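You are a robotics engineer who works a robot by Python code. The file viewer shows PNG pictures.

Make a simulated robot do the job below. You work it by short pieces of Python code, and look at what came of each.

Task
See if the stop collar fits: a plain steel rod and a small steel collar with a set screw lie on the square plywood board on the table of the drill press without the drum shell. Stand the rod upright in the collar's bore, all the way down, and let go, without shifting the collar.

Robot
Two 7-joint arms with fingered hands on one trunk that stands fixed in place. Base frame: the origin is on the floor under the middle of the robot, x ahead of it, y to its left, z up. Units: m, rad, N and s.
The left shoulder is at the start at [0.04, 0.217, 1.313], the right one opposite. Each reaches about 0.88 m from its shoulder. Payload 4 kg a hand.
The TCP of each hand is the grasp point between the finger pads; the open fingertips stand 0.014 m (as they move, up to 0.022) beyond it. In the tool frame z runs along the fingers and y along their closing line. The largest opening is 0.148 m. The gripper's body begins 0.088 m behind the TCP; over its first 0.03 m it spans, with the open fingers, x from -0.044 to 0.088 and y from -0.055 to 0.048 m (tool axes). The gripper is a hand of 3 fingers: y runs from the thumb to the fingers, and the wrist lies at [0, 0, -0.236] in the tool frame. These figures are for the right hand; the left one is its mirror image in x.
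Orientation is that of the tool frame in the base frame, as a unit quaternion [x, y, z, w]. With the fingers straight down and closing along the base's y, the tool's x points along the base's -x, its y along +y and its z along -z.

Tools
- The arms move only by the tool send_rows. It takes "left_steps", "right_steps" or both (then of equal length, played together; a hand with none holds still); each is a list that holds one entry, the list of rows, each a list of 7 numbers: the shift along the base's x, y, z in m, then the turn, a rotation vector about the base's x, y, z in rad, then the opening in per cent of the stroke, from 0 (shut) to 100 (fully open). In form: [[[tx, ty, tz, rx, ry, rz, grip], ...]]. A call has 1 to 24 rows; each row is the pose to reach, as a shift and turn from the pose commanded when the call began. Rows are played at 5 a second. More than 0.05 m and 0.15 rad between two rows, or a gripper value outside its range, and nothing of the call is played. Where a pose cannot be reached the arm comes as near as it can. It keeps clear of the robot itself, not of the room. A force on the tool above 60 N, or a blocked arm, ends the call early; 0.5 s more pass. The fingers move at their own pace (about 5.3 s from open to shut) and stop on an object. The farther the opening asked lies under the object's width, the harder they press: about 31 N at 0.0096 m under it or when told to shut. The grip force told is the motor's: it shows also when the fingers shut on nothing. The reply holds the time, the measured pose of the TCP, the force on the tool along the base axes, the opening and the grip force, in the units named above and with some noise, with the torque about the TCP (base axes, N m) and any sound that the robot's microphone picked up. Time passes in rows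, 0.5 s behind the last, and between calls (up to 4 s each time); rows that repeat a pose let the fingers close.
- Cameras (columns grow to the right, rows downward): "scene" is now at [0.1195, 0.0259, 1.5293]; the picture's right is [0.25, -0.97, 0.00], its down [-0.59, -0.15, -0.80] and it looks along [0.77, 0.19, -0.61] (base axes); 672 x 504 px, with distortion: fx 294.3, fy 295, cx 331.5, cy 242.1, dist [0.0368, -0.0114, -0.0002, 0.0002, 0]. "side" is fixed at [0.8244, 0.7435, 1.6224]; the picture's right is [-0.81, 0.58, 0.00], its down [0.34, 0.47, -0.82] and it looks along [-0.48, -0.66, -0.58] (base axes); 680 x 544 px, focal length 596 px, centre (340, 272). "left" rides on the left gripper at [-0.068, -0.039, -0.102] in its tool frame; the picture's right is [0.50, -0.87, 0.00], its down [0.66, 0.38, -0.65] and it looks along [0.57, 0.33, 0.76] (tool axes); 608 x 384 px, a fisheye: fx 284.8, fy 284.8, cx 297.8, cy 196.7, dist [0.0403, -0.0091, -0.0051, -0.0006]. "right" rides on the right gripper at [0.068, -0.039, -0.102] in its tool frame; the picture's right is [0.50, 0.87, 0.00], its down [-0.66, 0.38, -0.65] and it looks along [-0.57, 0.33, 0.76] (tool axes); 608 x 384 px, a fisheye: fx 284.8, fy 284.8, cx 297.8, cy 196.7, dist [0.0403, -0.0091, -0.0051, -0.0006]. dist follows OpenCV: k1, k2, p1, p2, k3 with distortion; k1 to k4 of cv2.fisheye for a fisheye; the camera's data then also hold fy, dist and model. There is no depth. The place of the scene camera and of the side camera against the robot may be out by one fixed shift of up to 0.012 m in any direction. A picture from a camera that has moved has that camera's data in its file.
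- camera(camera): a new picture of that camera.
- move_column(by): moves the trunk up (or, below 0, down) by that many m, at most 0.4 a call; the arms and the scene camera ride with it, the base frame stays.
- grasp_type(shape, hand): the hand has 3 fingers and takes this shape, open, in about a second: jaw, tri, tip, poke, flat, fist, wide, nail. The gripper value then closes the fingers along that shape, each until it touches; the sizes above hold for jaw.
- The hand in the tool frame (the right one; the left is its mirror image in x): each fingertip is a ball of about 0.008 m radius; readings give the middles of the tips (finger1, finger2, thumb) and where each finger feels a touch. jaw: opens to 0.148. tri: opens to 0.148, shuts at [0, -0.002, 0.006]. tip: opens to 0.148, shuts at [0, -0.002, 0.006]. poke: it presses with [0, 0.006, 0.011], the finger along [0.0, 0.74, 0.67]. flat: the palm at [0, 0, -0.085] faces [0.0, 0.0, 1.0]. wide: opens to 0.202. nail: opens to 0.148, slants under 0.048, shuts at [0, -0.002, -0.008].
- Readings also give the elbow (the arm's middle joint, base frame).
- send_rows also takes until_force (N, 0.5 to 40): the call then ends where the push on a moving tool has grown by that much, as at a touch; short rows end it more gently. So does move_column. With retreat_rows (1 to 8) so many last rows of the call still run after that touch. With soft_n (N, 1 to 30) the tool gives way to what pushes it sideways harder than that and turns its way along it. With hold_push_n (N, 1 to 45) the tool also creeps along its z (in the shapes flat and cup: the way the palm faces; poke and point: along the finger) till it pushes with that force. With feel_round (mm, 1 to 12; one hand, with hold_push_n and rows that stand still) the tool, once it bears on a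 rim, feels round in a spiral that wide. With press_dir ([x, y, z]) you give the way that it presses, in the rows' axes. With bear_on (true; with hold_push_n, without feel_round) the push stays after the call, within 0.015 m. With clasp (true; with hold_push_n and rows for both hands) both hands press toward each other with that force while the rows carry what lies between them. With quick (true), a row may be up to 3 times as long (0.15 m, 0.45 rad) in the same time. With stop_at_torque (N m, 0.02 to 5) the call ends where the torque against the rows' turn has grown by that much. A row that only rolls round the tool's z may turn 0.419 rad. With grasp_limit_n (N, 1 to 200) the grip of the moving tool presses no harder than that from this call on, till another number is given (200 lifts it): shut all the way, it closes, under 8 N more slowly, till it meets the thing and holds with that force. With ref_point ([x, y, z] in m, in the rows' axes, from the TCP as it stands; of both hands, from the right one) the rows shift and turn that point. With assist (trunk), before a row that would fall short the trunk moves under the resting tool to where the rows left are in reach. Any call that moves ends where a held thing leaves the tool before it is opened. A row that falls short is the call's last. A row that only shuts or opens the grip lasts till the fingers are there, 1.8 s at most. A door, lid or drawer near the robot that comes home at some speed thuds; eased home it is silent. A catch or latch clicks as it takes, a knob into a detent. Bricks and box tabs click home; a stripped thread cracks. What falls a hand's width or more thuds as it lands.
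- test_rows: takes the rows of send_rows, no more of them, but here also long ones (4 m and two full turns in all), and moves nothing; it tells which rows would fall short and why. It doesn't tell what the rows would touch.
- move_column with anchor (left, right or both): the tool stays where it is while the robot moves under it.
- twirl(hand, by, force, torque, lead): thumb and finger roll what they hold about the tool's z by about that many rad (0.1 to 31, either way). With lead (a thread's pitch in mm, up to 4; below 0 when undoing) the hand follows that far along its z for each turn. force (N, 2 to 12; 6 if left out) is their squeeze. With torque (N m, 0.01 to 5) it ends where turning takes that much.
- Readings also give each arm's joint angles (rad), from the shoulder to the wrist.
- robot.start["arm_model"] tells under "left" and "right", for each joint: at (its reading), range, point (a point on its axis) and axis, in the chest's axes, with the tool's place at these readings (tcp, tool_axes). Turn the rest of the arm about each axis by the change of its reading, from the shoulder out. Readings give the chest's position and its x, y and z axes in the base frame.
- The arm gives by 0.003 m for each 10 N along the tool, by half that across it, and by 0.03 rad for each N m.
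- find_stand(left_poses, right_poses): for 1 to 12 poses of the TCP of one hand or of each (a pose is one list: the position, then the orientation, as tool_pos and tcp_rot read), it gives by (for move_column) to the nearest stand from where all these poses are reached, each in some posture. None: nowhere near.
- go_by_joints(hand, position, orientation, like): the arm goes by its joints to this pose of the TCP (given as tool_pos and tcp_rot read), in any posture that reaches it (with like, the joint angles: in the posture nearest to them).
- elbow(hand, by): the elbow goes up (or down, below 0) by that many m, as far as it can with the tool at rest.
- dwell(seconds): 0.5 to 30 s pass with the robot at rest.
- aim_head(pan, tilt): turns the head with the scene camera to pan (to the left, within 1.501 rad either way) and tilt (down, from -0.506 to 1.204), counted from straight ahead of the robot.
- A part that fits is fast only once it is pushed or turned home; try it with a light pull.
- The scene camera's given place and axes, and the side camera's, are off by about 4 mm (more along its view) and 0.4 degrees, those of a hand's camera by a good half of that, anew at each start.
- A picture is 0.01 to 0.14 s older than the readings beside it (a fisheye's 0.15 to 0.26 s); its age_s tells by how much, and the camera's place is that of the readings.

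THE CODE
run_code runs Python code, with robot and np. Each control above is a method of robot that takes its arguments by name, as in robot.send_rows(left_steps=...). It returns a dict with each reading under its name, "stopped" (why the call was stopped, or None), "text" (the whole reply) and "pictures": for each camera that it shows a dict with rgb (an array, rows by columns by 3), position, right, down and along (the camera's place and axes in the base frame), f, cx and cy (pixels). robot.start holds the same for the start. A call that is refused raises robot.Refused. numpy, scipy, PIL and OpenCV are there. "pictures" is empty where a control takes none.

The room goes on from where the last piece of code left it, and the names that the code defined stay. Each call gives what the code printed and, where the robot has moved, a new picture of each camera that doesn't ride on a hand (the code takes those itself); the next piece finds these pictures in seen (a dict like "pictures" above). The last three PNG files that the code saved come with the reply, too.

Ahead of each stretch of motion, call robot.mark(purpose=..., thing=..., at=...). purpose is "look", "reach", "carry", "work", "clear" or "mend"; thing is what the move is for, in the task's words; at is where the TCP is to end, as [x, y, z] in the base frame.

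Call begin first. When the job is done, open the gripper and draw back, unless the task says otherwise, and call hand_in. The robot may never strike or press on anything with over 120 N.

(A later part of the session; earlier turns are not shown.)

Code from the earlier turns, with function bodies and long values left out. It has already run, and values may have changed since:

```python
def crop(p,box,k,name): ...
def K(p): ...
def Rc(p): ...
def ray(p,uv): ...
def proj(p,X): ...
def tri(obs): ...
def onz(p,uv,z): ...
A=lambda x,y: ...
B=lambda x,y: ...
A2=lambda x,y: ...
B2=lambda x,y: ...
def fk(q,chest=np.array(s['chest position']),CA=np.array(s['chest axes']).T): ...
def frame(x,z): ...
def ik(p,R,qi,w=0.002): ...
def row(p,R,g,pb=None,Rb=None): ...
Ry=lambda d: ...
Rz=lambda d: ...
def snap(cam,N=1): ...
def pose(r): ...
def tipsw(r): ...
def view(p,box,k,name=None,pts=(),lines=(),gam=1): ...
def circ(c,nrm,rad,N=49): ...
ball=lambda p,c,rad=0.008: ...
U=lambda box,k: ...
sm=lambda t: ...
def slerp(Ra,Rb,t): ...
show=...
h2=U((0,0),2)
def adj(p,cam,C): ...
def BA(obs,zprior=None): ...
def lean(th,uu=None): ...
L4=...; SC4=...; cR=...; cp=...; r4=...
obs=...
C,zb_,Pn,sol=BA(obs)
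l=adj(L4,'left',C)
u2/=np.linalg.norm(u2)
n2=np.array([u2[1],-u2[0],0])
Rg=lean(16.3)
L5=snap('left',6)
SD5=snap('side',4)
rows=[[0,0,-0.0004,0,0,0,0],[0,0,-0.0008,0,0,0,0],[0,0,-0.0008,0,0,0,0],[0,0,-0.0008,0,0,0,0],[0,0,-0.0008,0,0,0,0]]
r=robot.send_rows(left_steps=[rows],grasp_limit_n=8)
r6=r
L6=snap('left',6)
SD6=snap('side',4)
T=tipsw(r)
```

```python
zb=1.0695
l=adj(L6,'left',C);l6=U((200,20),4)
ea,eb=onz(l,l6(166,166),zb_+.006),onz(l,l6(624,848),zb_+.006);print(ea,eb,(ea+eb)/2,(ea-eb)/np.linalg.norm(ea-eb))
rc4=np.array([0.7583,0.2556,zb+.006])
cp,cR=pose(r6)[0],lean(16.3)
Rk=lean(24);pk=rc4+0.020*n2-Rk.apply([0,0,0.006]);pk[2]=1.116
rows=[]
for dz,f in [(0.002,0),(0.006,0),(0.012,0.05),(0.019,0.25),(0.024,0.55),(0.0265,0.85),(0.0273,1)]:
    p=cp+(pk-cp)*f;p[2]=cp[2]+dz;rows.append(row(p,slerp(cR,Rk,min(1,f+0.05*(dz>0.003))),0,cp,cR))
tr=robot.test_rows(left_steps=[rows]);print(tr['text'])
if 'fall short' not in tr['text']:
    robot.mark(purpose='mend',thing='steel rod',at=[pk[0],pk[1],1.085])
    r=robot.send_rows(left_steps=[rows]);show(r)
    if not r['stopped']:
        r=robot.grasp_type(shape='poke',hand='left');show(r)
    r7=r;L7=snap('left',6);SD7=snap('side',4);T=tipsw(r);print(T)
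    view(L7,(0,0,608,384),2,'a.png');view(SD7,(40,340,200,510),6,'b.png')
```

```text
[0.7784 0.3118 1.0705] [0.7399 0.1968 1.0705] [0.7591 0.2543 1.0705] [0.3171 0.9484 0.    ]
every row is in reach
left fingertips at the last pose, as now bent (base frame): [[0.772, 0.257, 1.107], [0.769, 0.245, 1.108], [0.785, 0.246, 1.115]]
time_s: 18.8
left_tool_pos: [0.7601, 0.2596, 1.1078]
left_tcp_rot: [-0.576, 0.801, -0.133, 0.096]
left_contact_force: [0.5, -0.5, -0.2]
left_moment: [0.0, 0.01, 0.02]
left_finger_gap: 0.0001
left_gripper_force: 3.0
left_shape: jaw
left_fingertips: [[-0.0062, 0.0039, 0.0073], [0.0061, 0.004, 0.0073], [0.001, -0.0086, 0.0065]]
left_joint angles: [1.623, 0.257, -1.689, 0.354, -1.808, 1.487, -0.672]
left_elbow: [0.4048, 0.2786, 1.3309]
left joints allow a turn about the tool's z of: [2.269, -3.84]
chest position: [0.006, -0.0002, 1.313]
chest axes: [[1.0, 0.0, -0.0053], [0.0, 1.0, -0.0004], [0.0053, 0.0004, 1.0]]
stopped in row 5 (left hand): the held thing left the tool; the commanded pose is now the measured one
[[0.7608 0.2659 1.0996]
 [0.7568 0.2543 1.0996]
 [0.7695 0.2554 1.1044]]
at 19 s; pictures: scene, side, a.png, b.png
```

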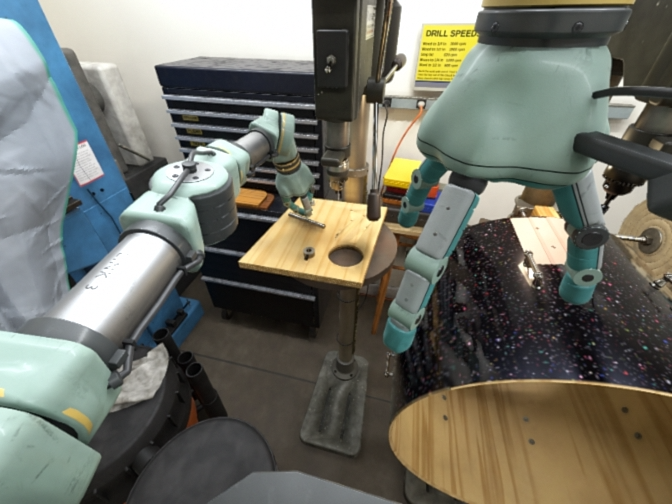

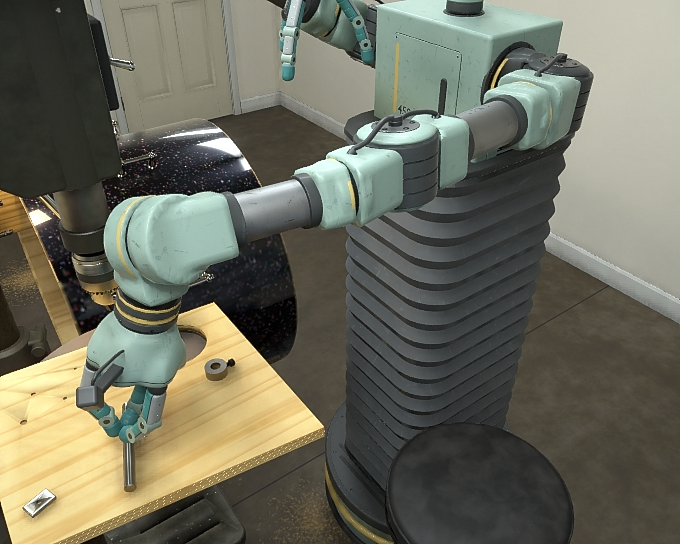

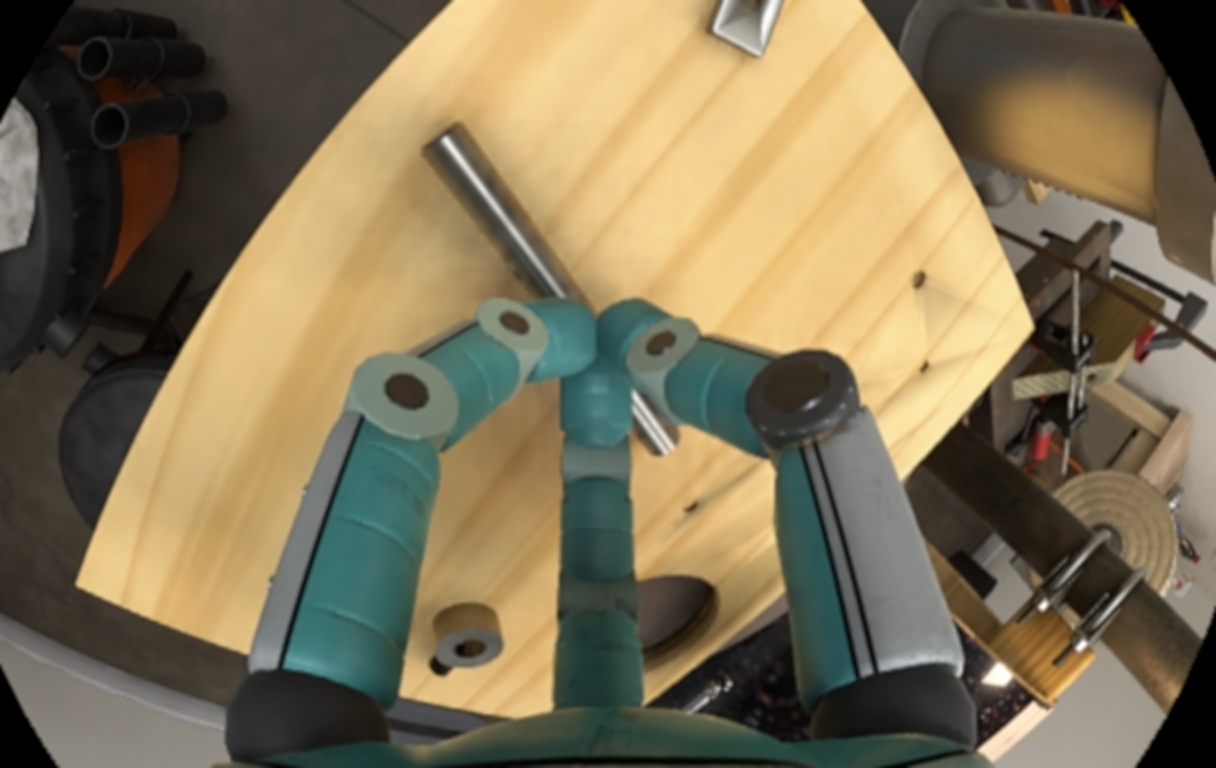

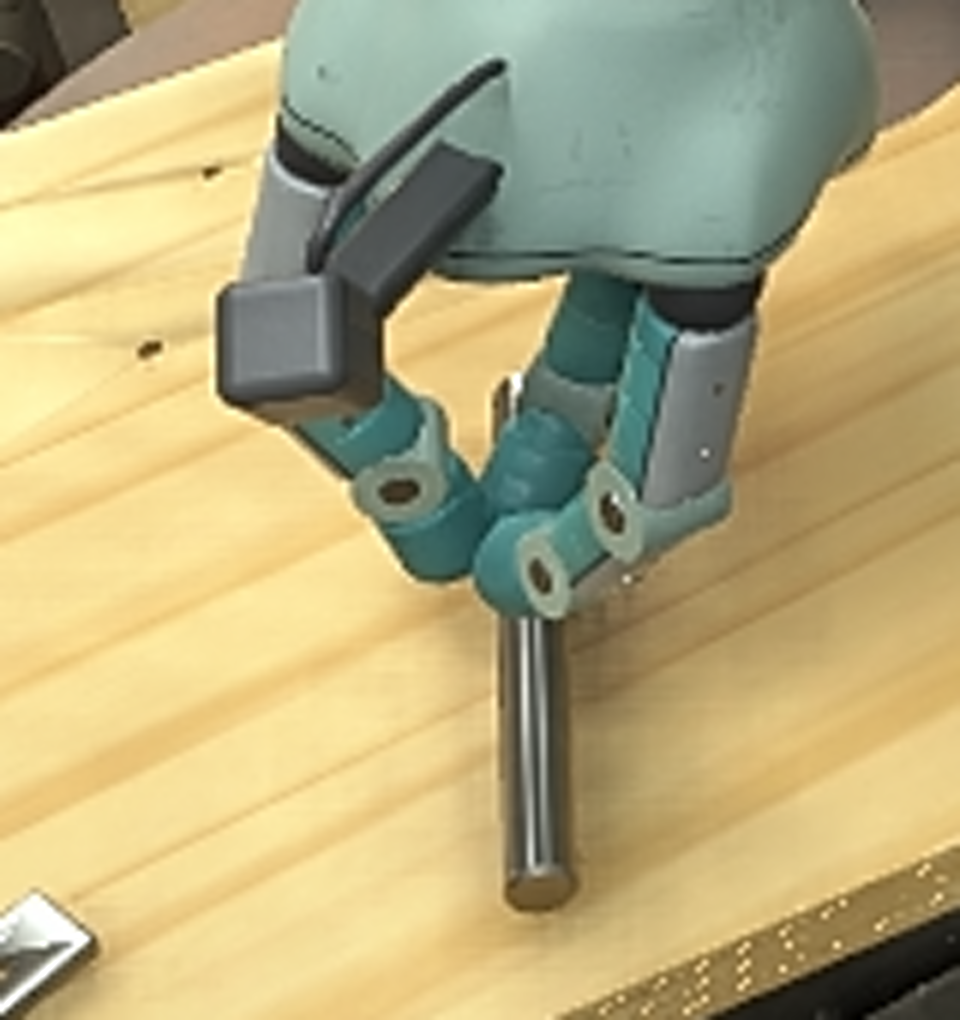

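```python
r=robot.grasp_type(shape='poke',hand='left');show(r)
r8=r;L8=snap('left',6);SD8=snap('side',4);T=tipsw(r);print(T)
view(L8,(0,0,608,384),2,'a.png');view(SD8,(40,340,200,510),6,'b.png')
```

```text
time_s: 20.4
left_tool_pos: [0.76, 0.2593, 1.1077]
left_tcp_rot: [-0.575, 0.801, -0.134, 0.096]
left_contact_force: [1.3, -0.3, 0.6]
left_moment: [0.02, -0.04, -0.03]
left_finger_gap: 0.0001
left_gripper_force: 0.0
left_shape: poke
left_fingertips: [[-0.0158, 0.0087, -0.0313], [0.0133, 0.0087, -0.0292], [0.0002, 0.0033, 0.0044]]
left_joint angles: [1.621, 0.255, -1.689, 0.353, -1.808, 1.487, -0.672]
left_elbow: [0.4048, 0.2786, 1.3309]
chest position: [0.0058, 0.0001, 1.313]
chest axes: [[1.0, 0.0, -0.0051], [0.0, 1.0, -0.0006], [0.0051, 0.0006, 1.0]]
[[0.7476 0.2802 1.1345]
 [0.739  0.2524 1.1325]
 [0.7583 0.2596 1.1025]]
at 20 s; pictures: scene, side, a.png, b.png
```

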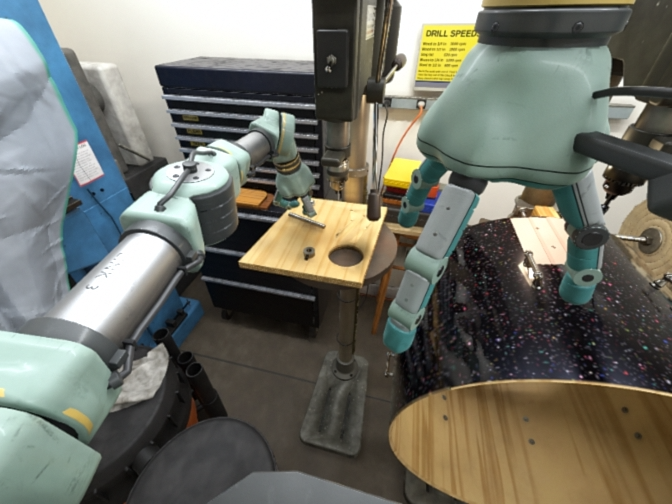

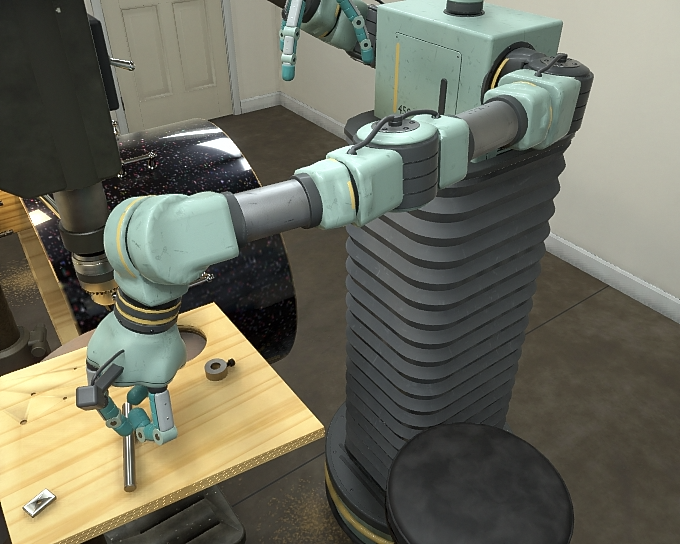

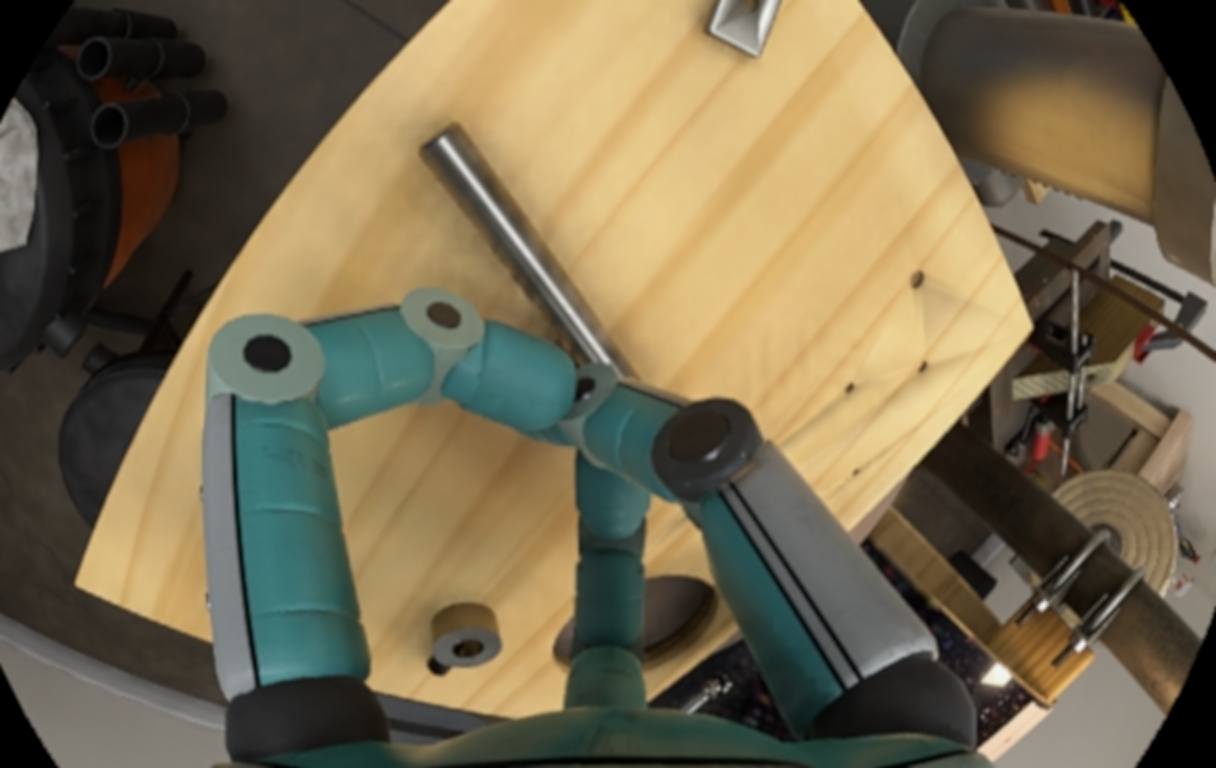

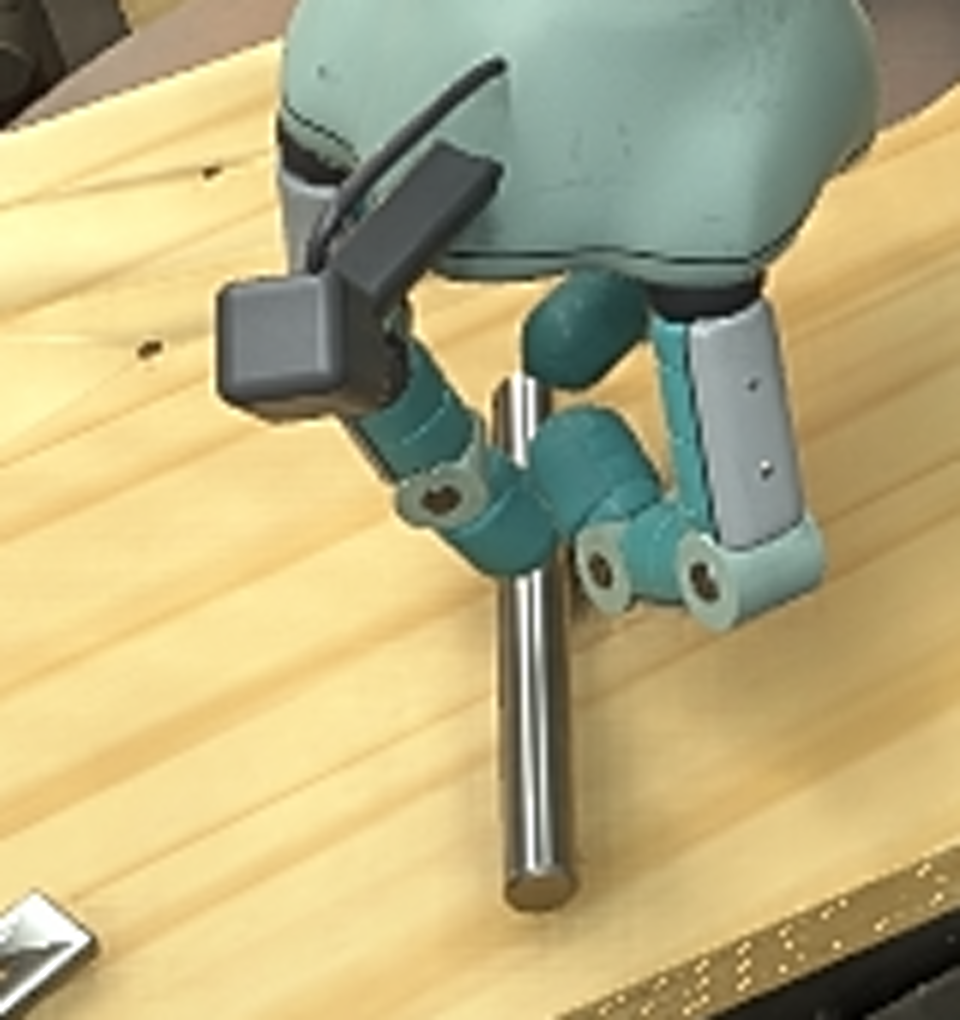

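```python
l=adj(L8,'left',C);sdd=adj(SD8,'side',C);s8=U((40,340),6);p_,R_=pose(r8)
for nm,a,b in [('PIP',(267,353),(703,581)),('DIP',(443,314),(600,568)),('thDIP',(585,389),(439,498))]:
    X,e=tri([(l,h2(*a)),(sdd,s8(*b))]);xt=R_.inv().apply(X-p_);print(nm,xt,e,lean(24).apply(xt+[0.0045,0.008,0])@np.c_[u2,n2,[0,0,1]])
print(onz(l,h2(444,144),zb_+.006),onz(adj(L7,'left',C),h2(664,444),zb_+.006))
rc4=np.array([0.7598,0.2548,zb+.006])
cp,cR=pose(r7)
tb=np.array([0.0002,0.0033,0.0044])
Rk=lean(24);bk=rc4+0.019*n2;bk[2]=1.0805;pk=bk-Rk.apply(tb)
rowsA=[]
for f,g in [(0.12,0),(0.4,0.03),(0.72,0.12),(0.93,0.3),(1,0.55),(1,0.8),(1,0.95),(1,1)]:
    p=cp+(pk-cp)*f;p[2]=cp[2]+(pk[2]-cp[2])*g;rowsA.append(row(p,slerp(cR,Rk,f),0,cp,cR))
print(pk,robot.test_rows(left_steps=[rowsA])['text'])
```

```text
PIP [-0.0526  0.0274 -0.0371] [np.float64(0.001180269740897839), np.float64(0.0011802697408977336)] [ 0.0481 -0.0474  0.0195]
DIP [-0.0335  0.0126 -0.0171] [np.float64(0.003288015561436124), np.float64(0.003288015561436175)] [ 0.029  -0.0258  0.0072]
thDIP [-0.021  -0.0113 -0.0291] [np.float64(0.0034139025094596788), np.float64(0.0034139025094598167)] [ 0.0165 -0.0088  0.028 ]
[0.7794 0.3104 1.0705] [0.7422 0.1968 1.0705]
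[0.779  0.2485 1.0859] every row is in reach
left fingertips at the last pose, as now bent (base frame): [[0.76, 0.27, 1.111], [0.752, 0.241, 1.109], [0.774, 0.249, 1.081]]
at 20 s; pictures: scene, side
```

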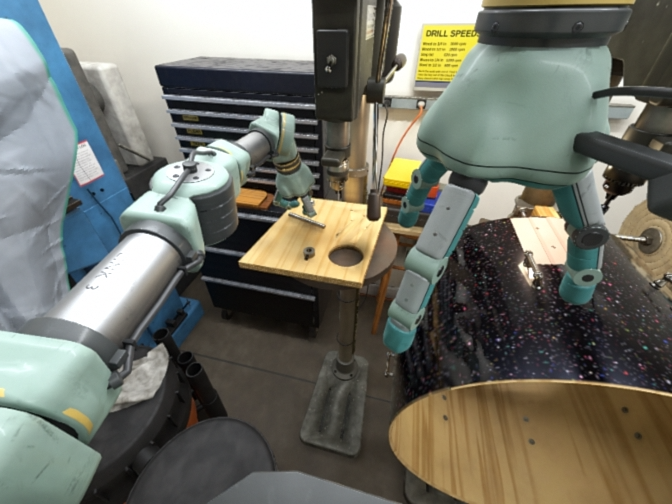

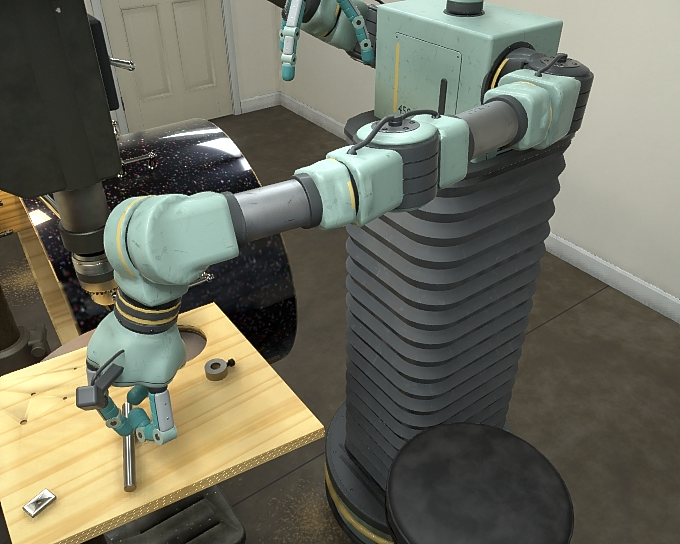

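```python
robot.mark(purpose='mend',thing='steel rod',at=pk.tolist())
r=robot.send_rows(left_steps=[rowsA],until_force=2.5);show(r)
r9=r;L9=snap('left',6);SD9=snap('side',4);T=tipsw(r);print(T)
view(L9,(0,0,608,384),2,'a.png');view(SD9,(40,340,200,510),6,'b.png')
```

```text
time_s: 23.1
left_tool_pos: [0.78, 0.2475, 1.0845]
left_tcp_rot: [-0.57, 0.795, -0.17, 0.119]
left_contact_force: [0.4, 0.4, 0.0]
left_moment: [-0.02, 0.0, 0.01]
left_finger_gap: 0.0001
left_gripper_force: 0.0
left_shape: poke
left_fingertips: [[-0.0158, 0.0088, -0.0325], [0.0169, 0.0106, -0.0333], [0.0005, -0.0003, 0.0063]]
left_joint angles: [1.566, 0.215, -1.634, 0.271, -1.768, 1.346, -0.675]
left_elbow: [0.4041, 0.2638, 1.3101]
left joints allow a turn about the tool's z of: [2.269, -3.84]
chest position: [0.0058, 0.0001, 1.3129]
chest axes: [[1.0, 0.0, -0.0051], [0.0, 1.0, -0.0006], [0.0051, 0.0006, 1.0]]
[[0.765  0.2694 1.1106]
 [0.7526 0.2391 1.1107]
 [0.7825 0.2461 1.0789]]
at 23 s; pictures: scene, side, a.png, b.png
```

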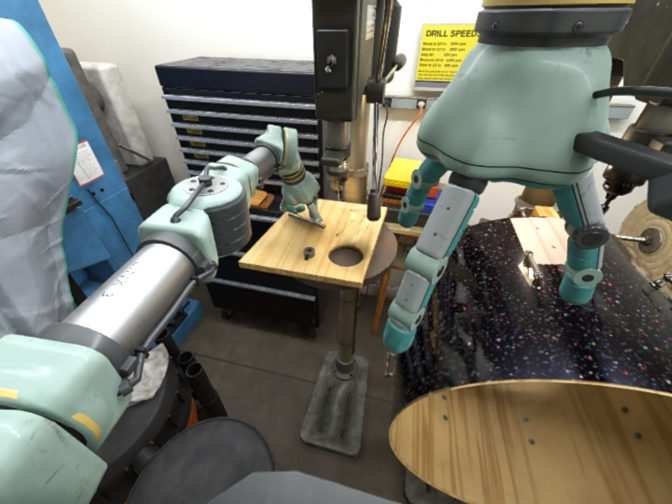

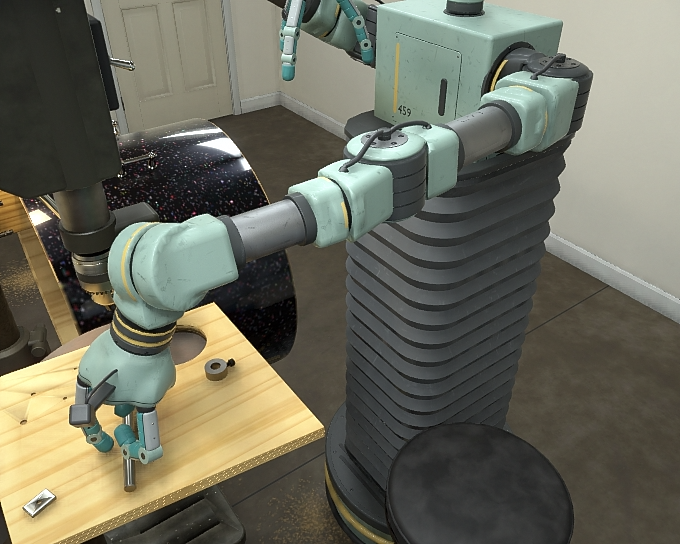

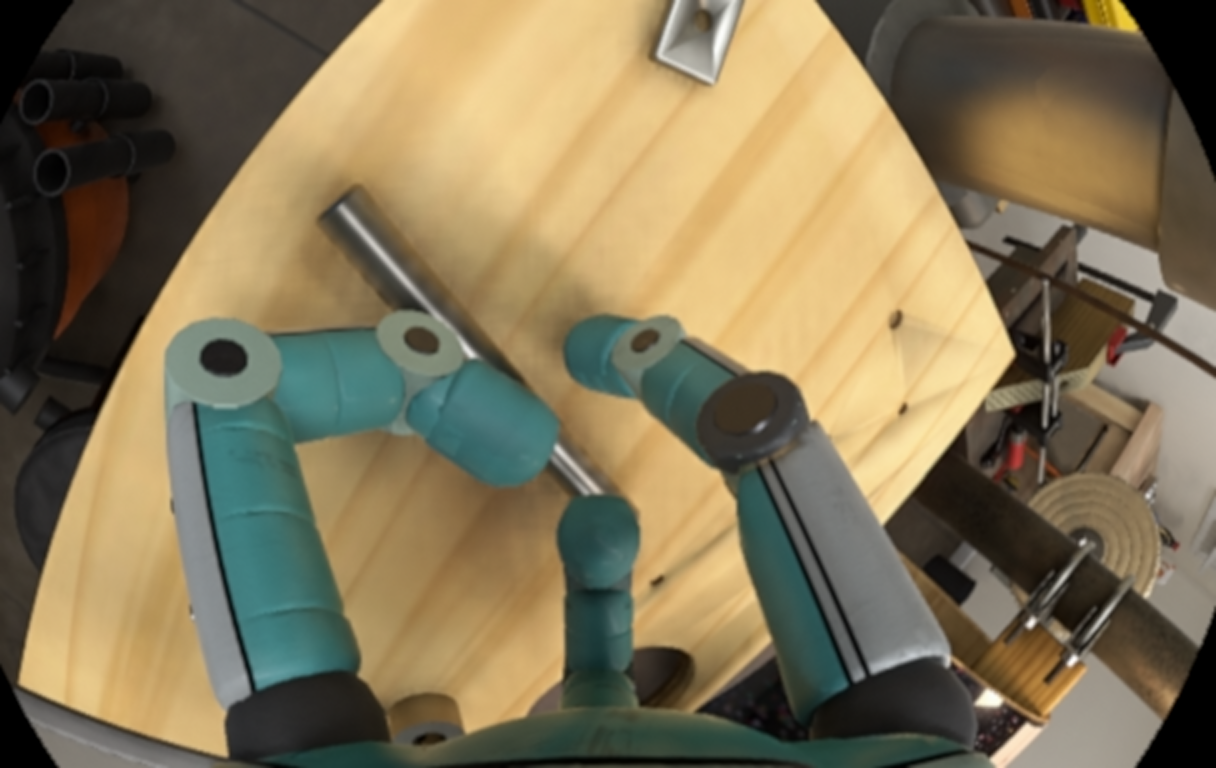

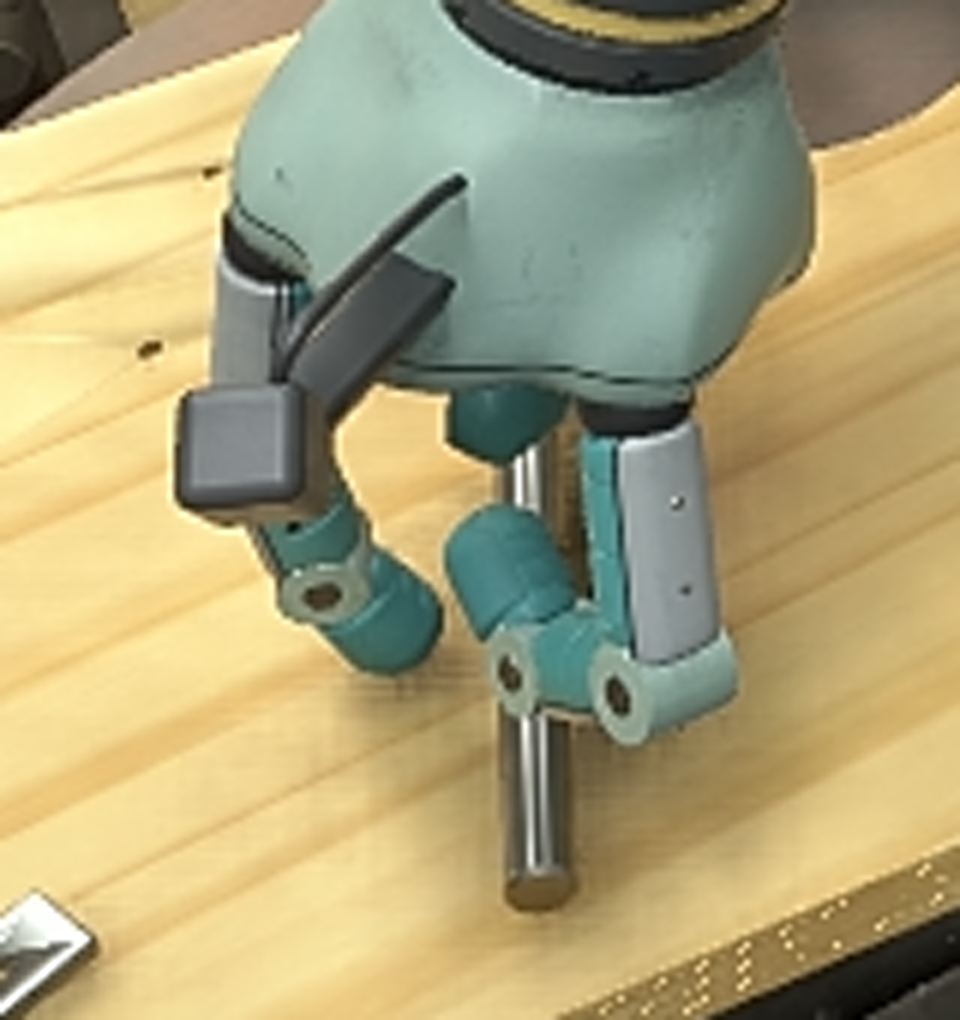

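```python
cp,cR=pk.copy(),Rk;tb=np.array([0.0005,0,0.0063]);b0=cp+cR.apply(tb)
rows=[];ds=[3,7,11,15,19,23,27,31,35,39,43,46,48.5,50]
for d in ds:
    R_=lean(24-10*d/50);p=b0-n2*d/1000-R_.apply(tb);rows.append(row(p,R_,0,cp,cR))
tr=robot.test_rows(left_steps=[rows]);print(tr['text'])
if 'fall short' not in tr['text']:
    robot.mark(purpose='mend',thing='steel rod',at=p.tolist())
    r=robot.send_rows(left_steps=[rows],until_force=6);show(r)
    if not r['stopped']: cp,cR=p,R_
    r10=r;L10=snap('left',6);SD10=snap('side',4);T=tipsw(r);print(T)
    view(L10,(0,0,608,384),2,'a.png');view(SD10,(80,340,240,510),6,'b.png')
```

```text
every row is in reach
left fingertips at the last pose, as now bent (base frame): [[0.718, 0.285, 1.116], [0.706, 0.254, 1.116], [0.73, 0.264, 1.081]]
time_s: 27.3
left_tool_pos: [0.7283, 0.2654, 1.0869]
left_tcp_rot: [-0.578, 0.806, -0.101, 0.075]
left_contact_force: [0.1, -0.2, -0.3]
left_moment: [-0.05, 0.05, -0.03]
left_finger_gap: 0.0001
left_gripper_force: 0.0
left_shape: poke
left_fingertips: [[-0.0158, 0.0088, -0.0325], [0.0169, 0.0106, -0.0333], [0.0001, -0.0005, 0.0052]]
left_joint angles: [1.627, 0.38, -1.744, 0.648, -1.841, 1.503, -0.506]
left_elbow: [0.3919, 0.324, 1.3261]
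left joints allow a turn about the tool's z of: [2.443, -3.491]
chest position: [0.0057, 0.0003, 1.3129]
chest axes: [[1.0, 0.0, -0.005], [0.0, 1.0, -0.0008], [0.005, 0.0008, 1.0]]
[[0.7176 0.2856 1.1162]
 [0.7052 0.2552 1.1164]
 [0.73   0.2648 1.082 ]]
at 28 s; pictures: scene, side, a.png, b.png
```

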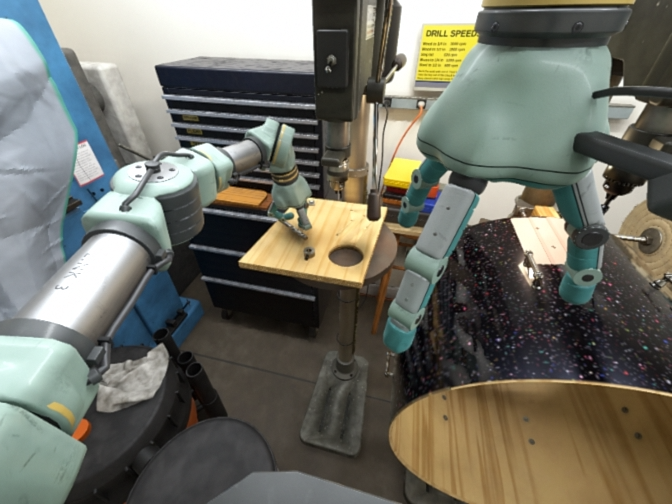

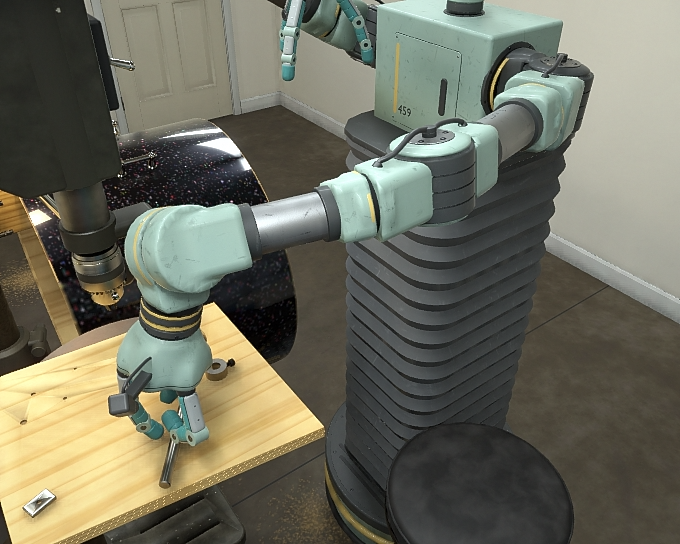

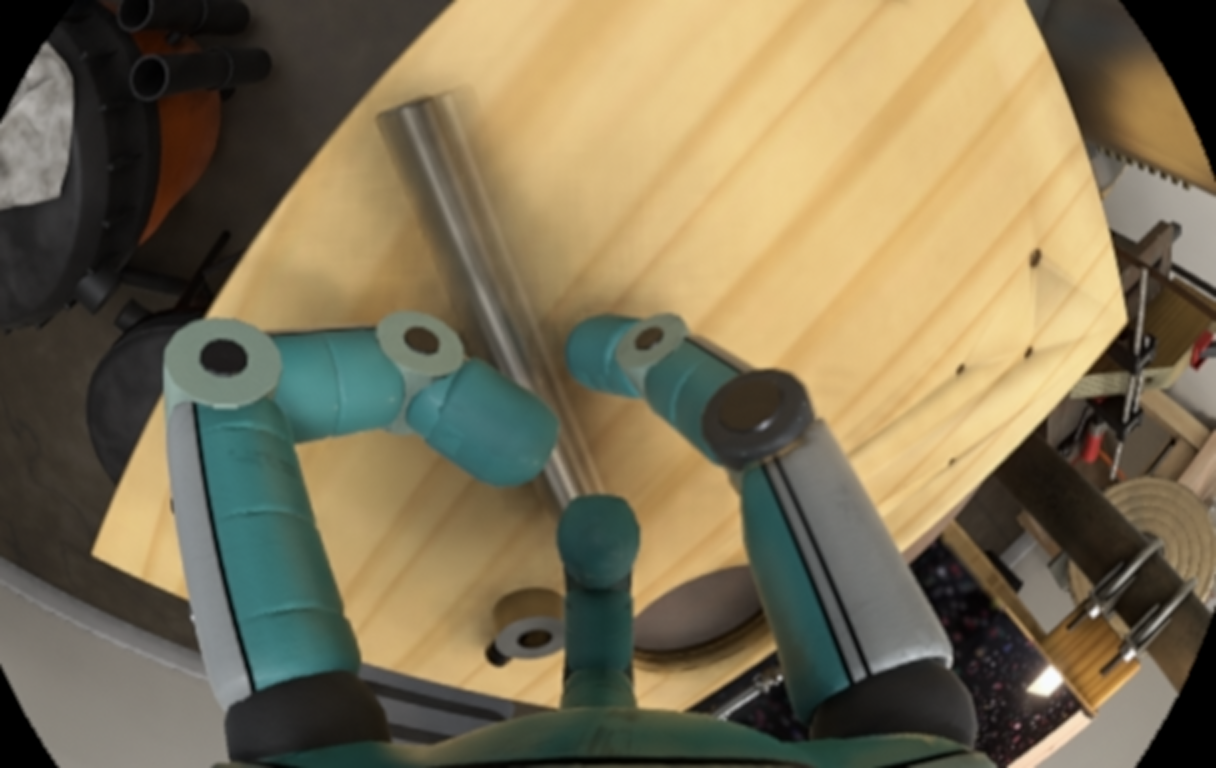

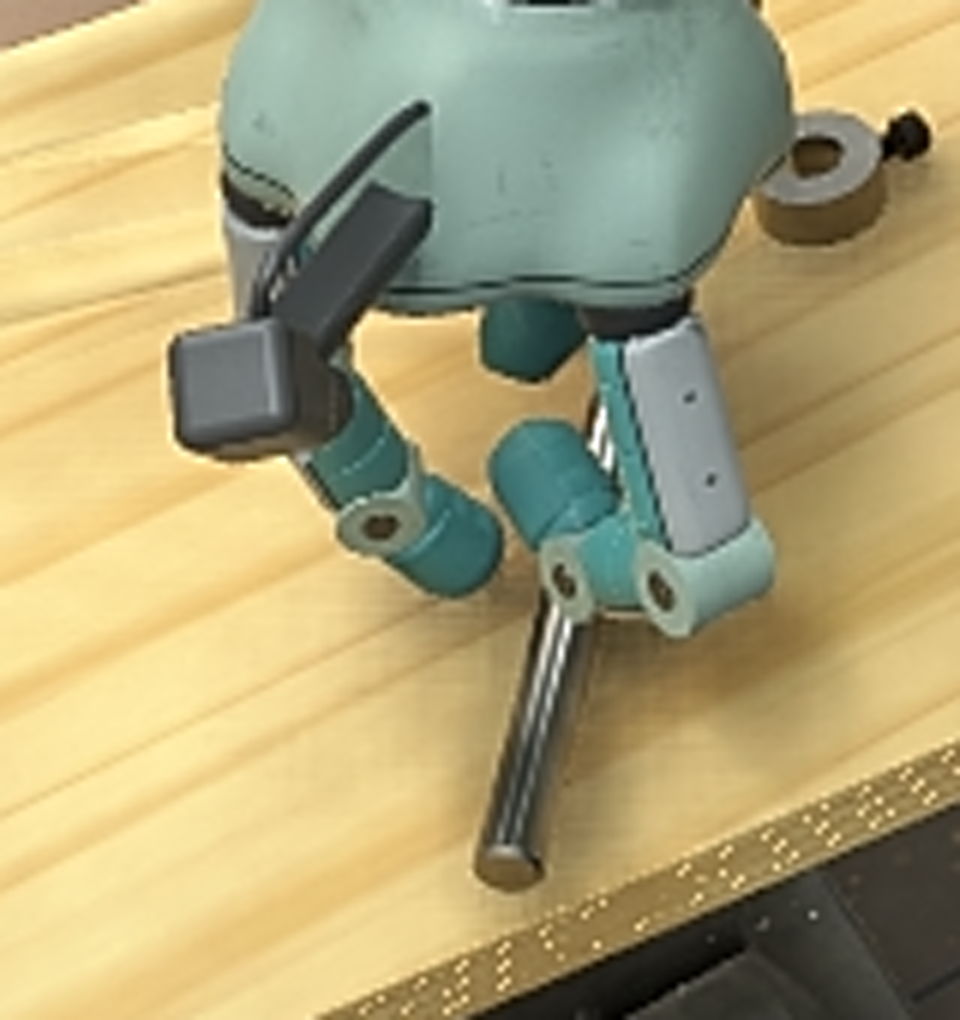

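```python
L11=snap('left',6);SD11=snap('side',4);SC11=snap('scene',4);RT11=snap('right',6)
print(np.abs(SD11['f32']-SD10['f32'])[440:500,150:190].mean())
view(L11,(150,20,350,290),4,'a.png');view(SC11,(260,195,330,265),14,'b.png');view(RT11,(295,220,375,300),12,'c.png')
```

```text
0.4365625
at 28 s; pictures: a.png, b.png, c.png
```

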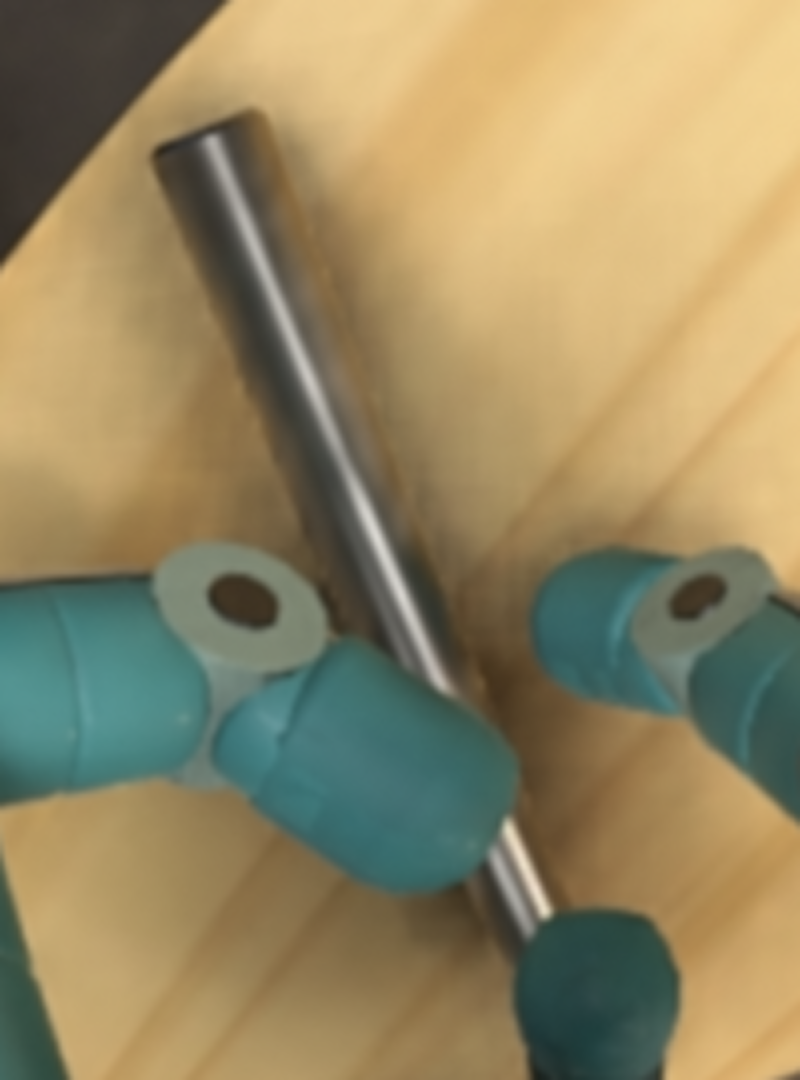

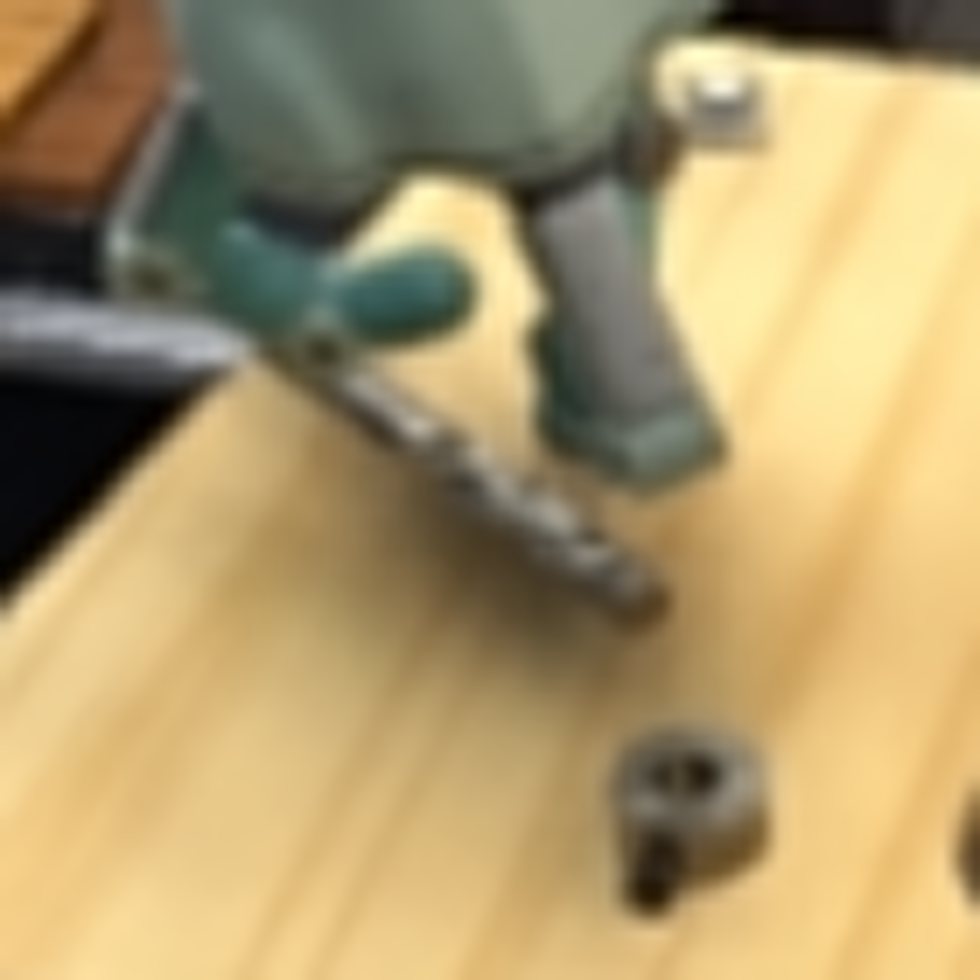

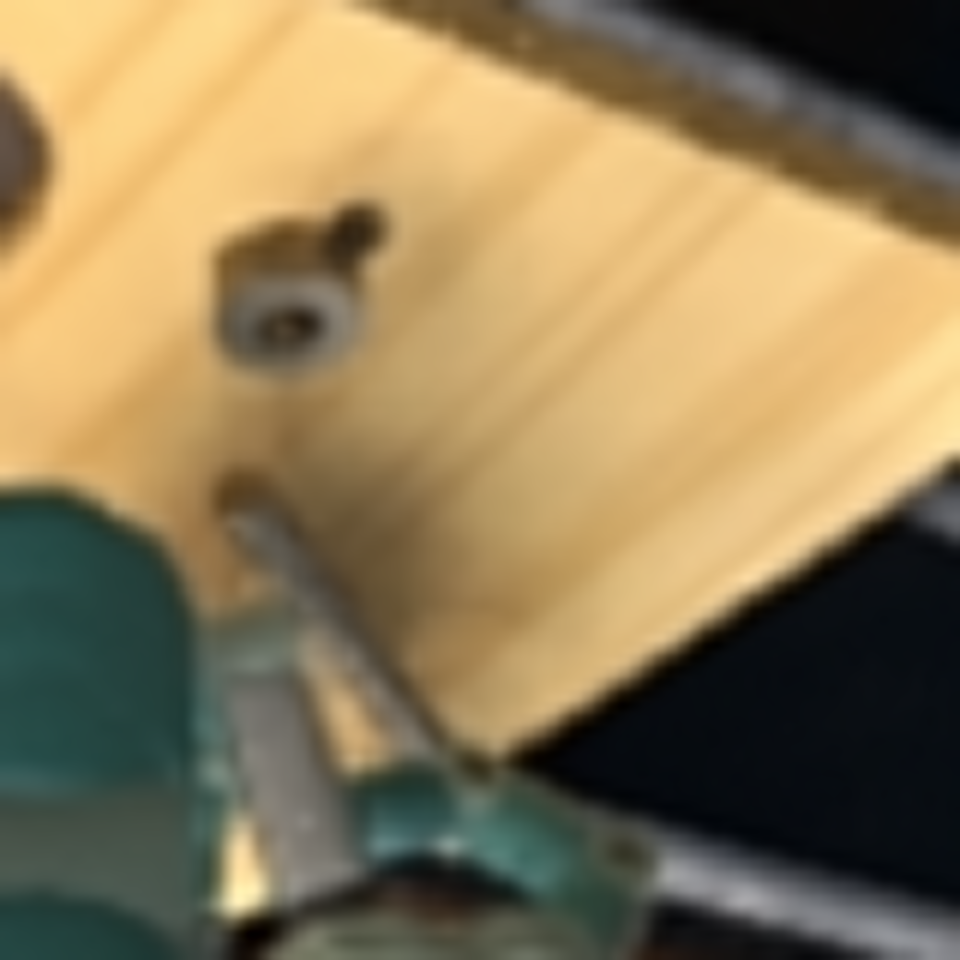

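```python
l=adj(L11,'left',C);f_=U((150,20),4)
ea=onz(l,f_(209,135),zb_+.006);em=onz(l,f_(512,880),zb_+.006)
eb=onz(adj(SC11,'scene',C),U((260,195),14)(638,602),zb_+.006);es=onz(adj(SD11,'side',C),U((80,340),6)(508,866),zb_+.006)
u3=(ea-em)/np.linalg.norm(ea-em);n3=np.array([u3[1],-u3[0],0]);rc5=ea-0.06*u3;print(ea,es,eb,u3,rc5,ea-.12*u3)
print('thumb rel',(tipsw(r10)[2]-rc5)@np.c_[u3,n3])
for d in (0,0.01,0.02,0.025,0.03):
    for th in (0,2,4,6):
        R_=lean(th,u3);c=rc5-d*n3;c[2]=zb+.006;p_=c-R_.apply([0,-0.0047,0.008]);w=p_-R_.apply([0,0,.236])
        print(d,th,round(np.linalg.norm(w-[0.042,0.2153,1.3135]),4),robot.test_rows(left_steps=[[row(p_,R_,0,cp,cR)]])['text'][:25])
print(cp,pose(r10)[0])
```

```text
[0.7489 0.329  1.0705] [0.7465 0.329  1.0705] [0.6812 0.2337 1.0705] [0.5673 0.8235 0.    ] [0.7149 0.2796 1.0705] [0.6808 0.2302 1.0705]
thumb rel [-0.0037  0.0209]
0 0 0.6724 left hand would fall shor
0 2 0.6659 left hand would fall shor
0 4 0.6595 left hand would fall shor
0 6 0.6531 every row is in reach
lef
0.01 0 0.6648 left hand would fall shor
0.01 2 0.6583 left hand would fall shor
0.01 4 0.652 every row is in reach
lef
0.01 6 0.6457 every row is in reach
lef
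0.02 0 0.6572 left hand would fall shor
0.02 2 0.6509 every row is in reach
lef
0.02 4 0.6446 every row is in reach
lef
0.02 6 0.6383 every row is in reach
lef
0.025 0 0.6535 every row is in reach
lef
0.025 2 0.6472 every row is in reach
lef
0.025 4 0.6409 every row is in reach
lef
0.025 6 0.6347 every row is in reach
lef
0.03 0 0.6498 every row is in reach
lef
0.03 2 0.6435 every row is in reach
lef
0.03 4 0.6372 every row is in reach
lef
0.03 6 0.631 every row is in reach
lef
[0.7327 0.2642 1.0862] [0.7283 0.2654 1.0869]
at 28 s; pictures: scene, side
```

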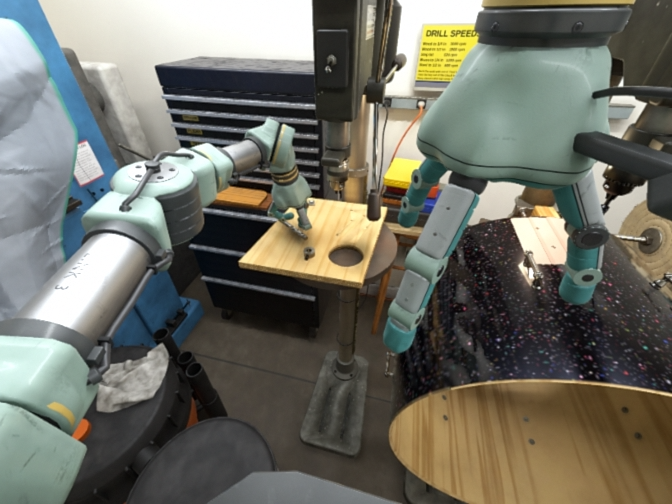

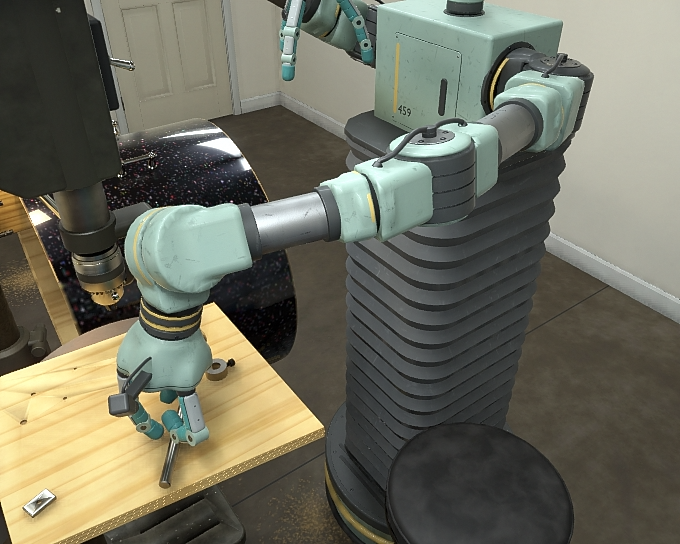

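```python
cp=pose(r10)[0];tb=np.array([0.0001,-0.0005,0.0052]);b0=cp+cR.apply(tb)
Re=lean(6,u3);rows=[];ds=[1.5,4,7,11,15,19,23,27,31,34,36.5,38]
for i,d in enumerate(ds):
    f=min(1,d/6);R_=slerp(cR,Re,d/38);p=b0-n3*d/1000+f*(0.0065*u3+[0,0,-0.0018])-R_.apply(tb);rows.append(row(p,R_,0,cp,cR))
tr=robot.test_rows(left_steps=[rows]);print(tr['text'])
if 'fall short' not in tr['text']:
    robot.mark(purpose='mend',thing='steel rod',at=p.tolist())
    r=robot.send_rows(left_steps=[rows],until_force=6);show(r)
    if not r['stopped']: cp,cR=p,R_
    r12=r;snap('side',8);L12=snap('left',6);SD12=snap('side',4);SC12=snap('scene',4);T=tipsw(r);print(T)
    view(L12,(100,20,350,290),4,'a.png');view(SD12,(110,340,270,510),6,'b.png');view(SC12,(250,200,320,270),14,'c.png')
```

```text
every row is in reach
left fingertips at the last pose, as now bent (base frame): [[0.7, 0.311, 1.116], [0.681, 0.285, 1.117], [0.702, 0.291, 1.079]]
time_s: 31.4
left_tool_pos: [0.7012, 0.2899, 1.0842]
left_tcp_rot: [-0.466, 0.883, -0.048, 0.025]
left_contact_force: [-0.3, -0.6, 1.2]
left_moment: [-0.03, 0.0, -0.03]
left_finger_gap: 0.0001
left_gripper_force: 0.1
left_shape: poke
left_fingertips: [[-0.0158, 0.0088, -0.0325], [0.0169, 0.0106, -0.0333], [-0.0004, 0.0004, 0.0059]]
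left_touch: [-, -, [-0.001, 0.0014, 0.0146]]
left_joint angles: [1.634, 0.33, -1.819, 0.459, -1.812, 1.712, -1.012]
left_elbow: [0.3986, 0.3043, 1.3276]
left joints allow a turn about the tool's z of: [1.92, -4.014]
chest position: [0.0057, 0.0003, 1.3129]
chest axes: [[1.0, 0.0, -0.0051], [0.0, 1.0, -0.0008], [0.0051, 0.0008, 1.0]]
[[0.7    0.3099 1.1155]
 [0.68   0.2839 1.1162]
 [0.7016 0.2901 1.0783]]
at 31 s; pictures: scene, side, a.png, b.png, c.png
```

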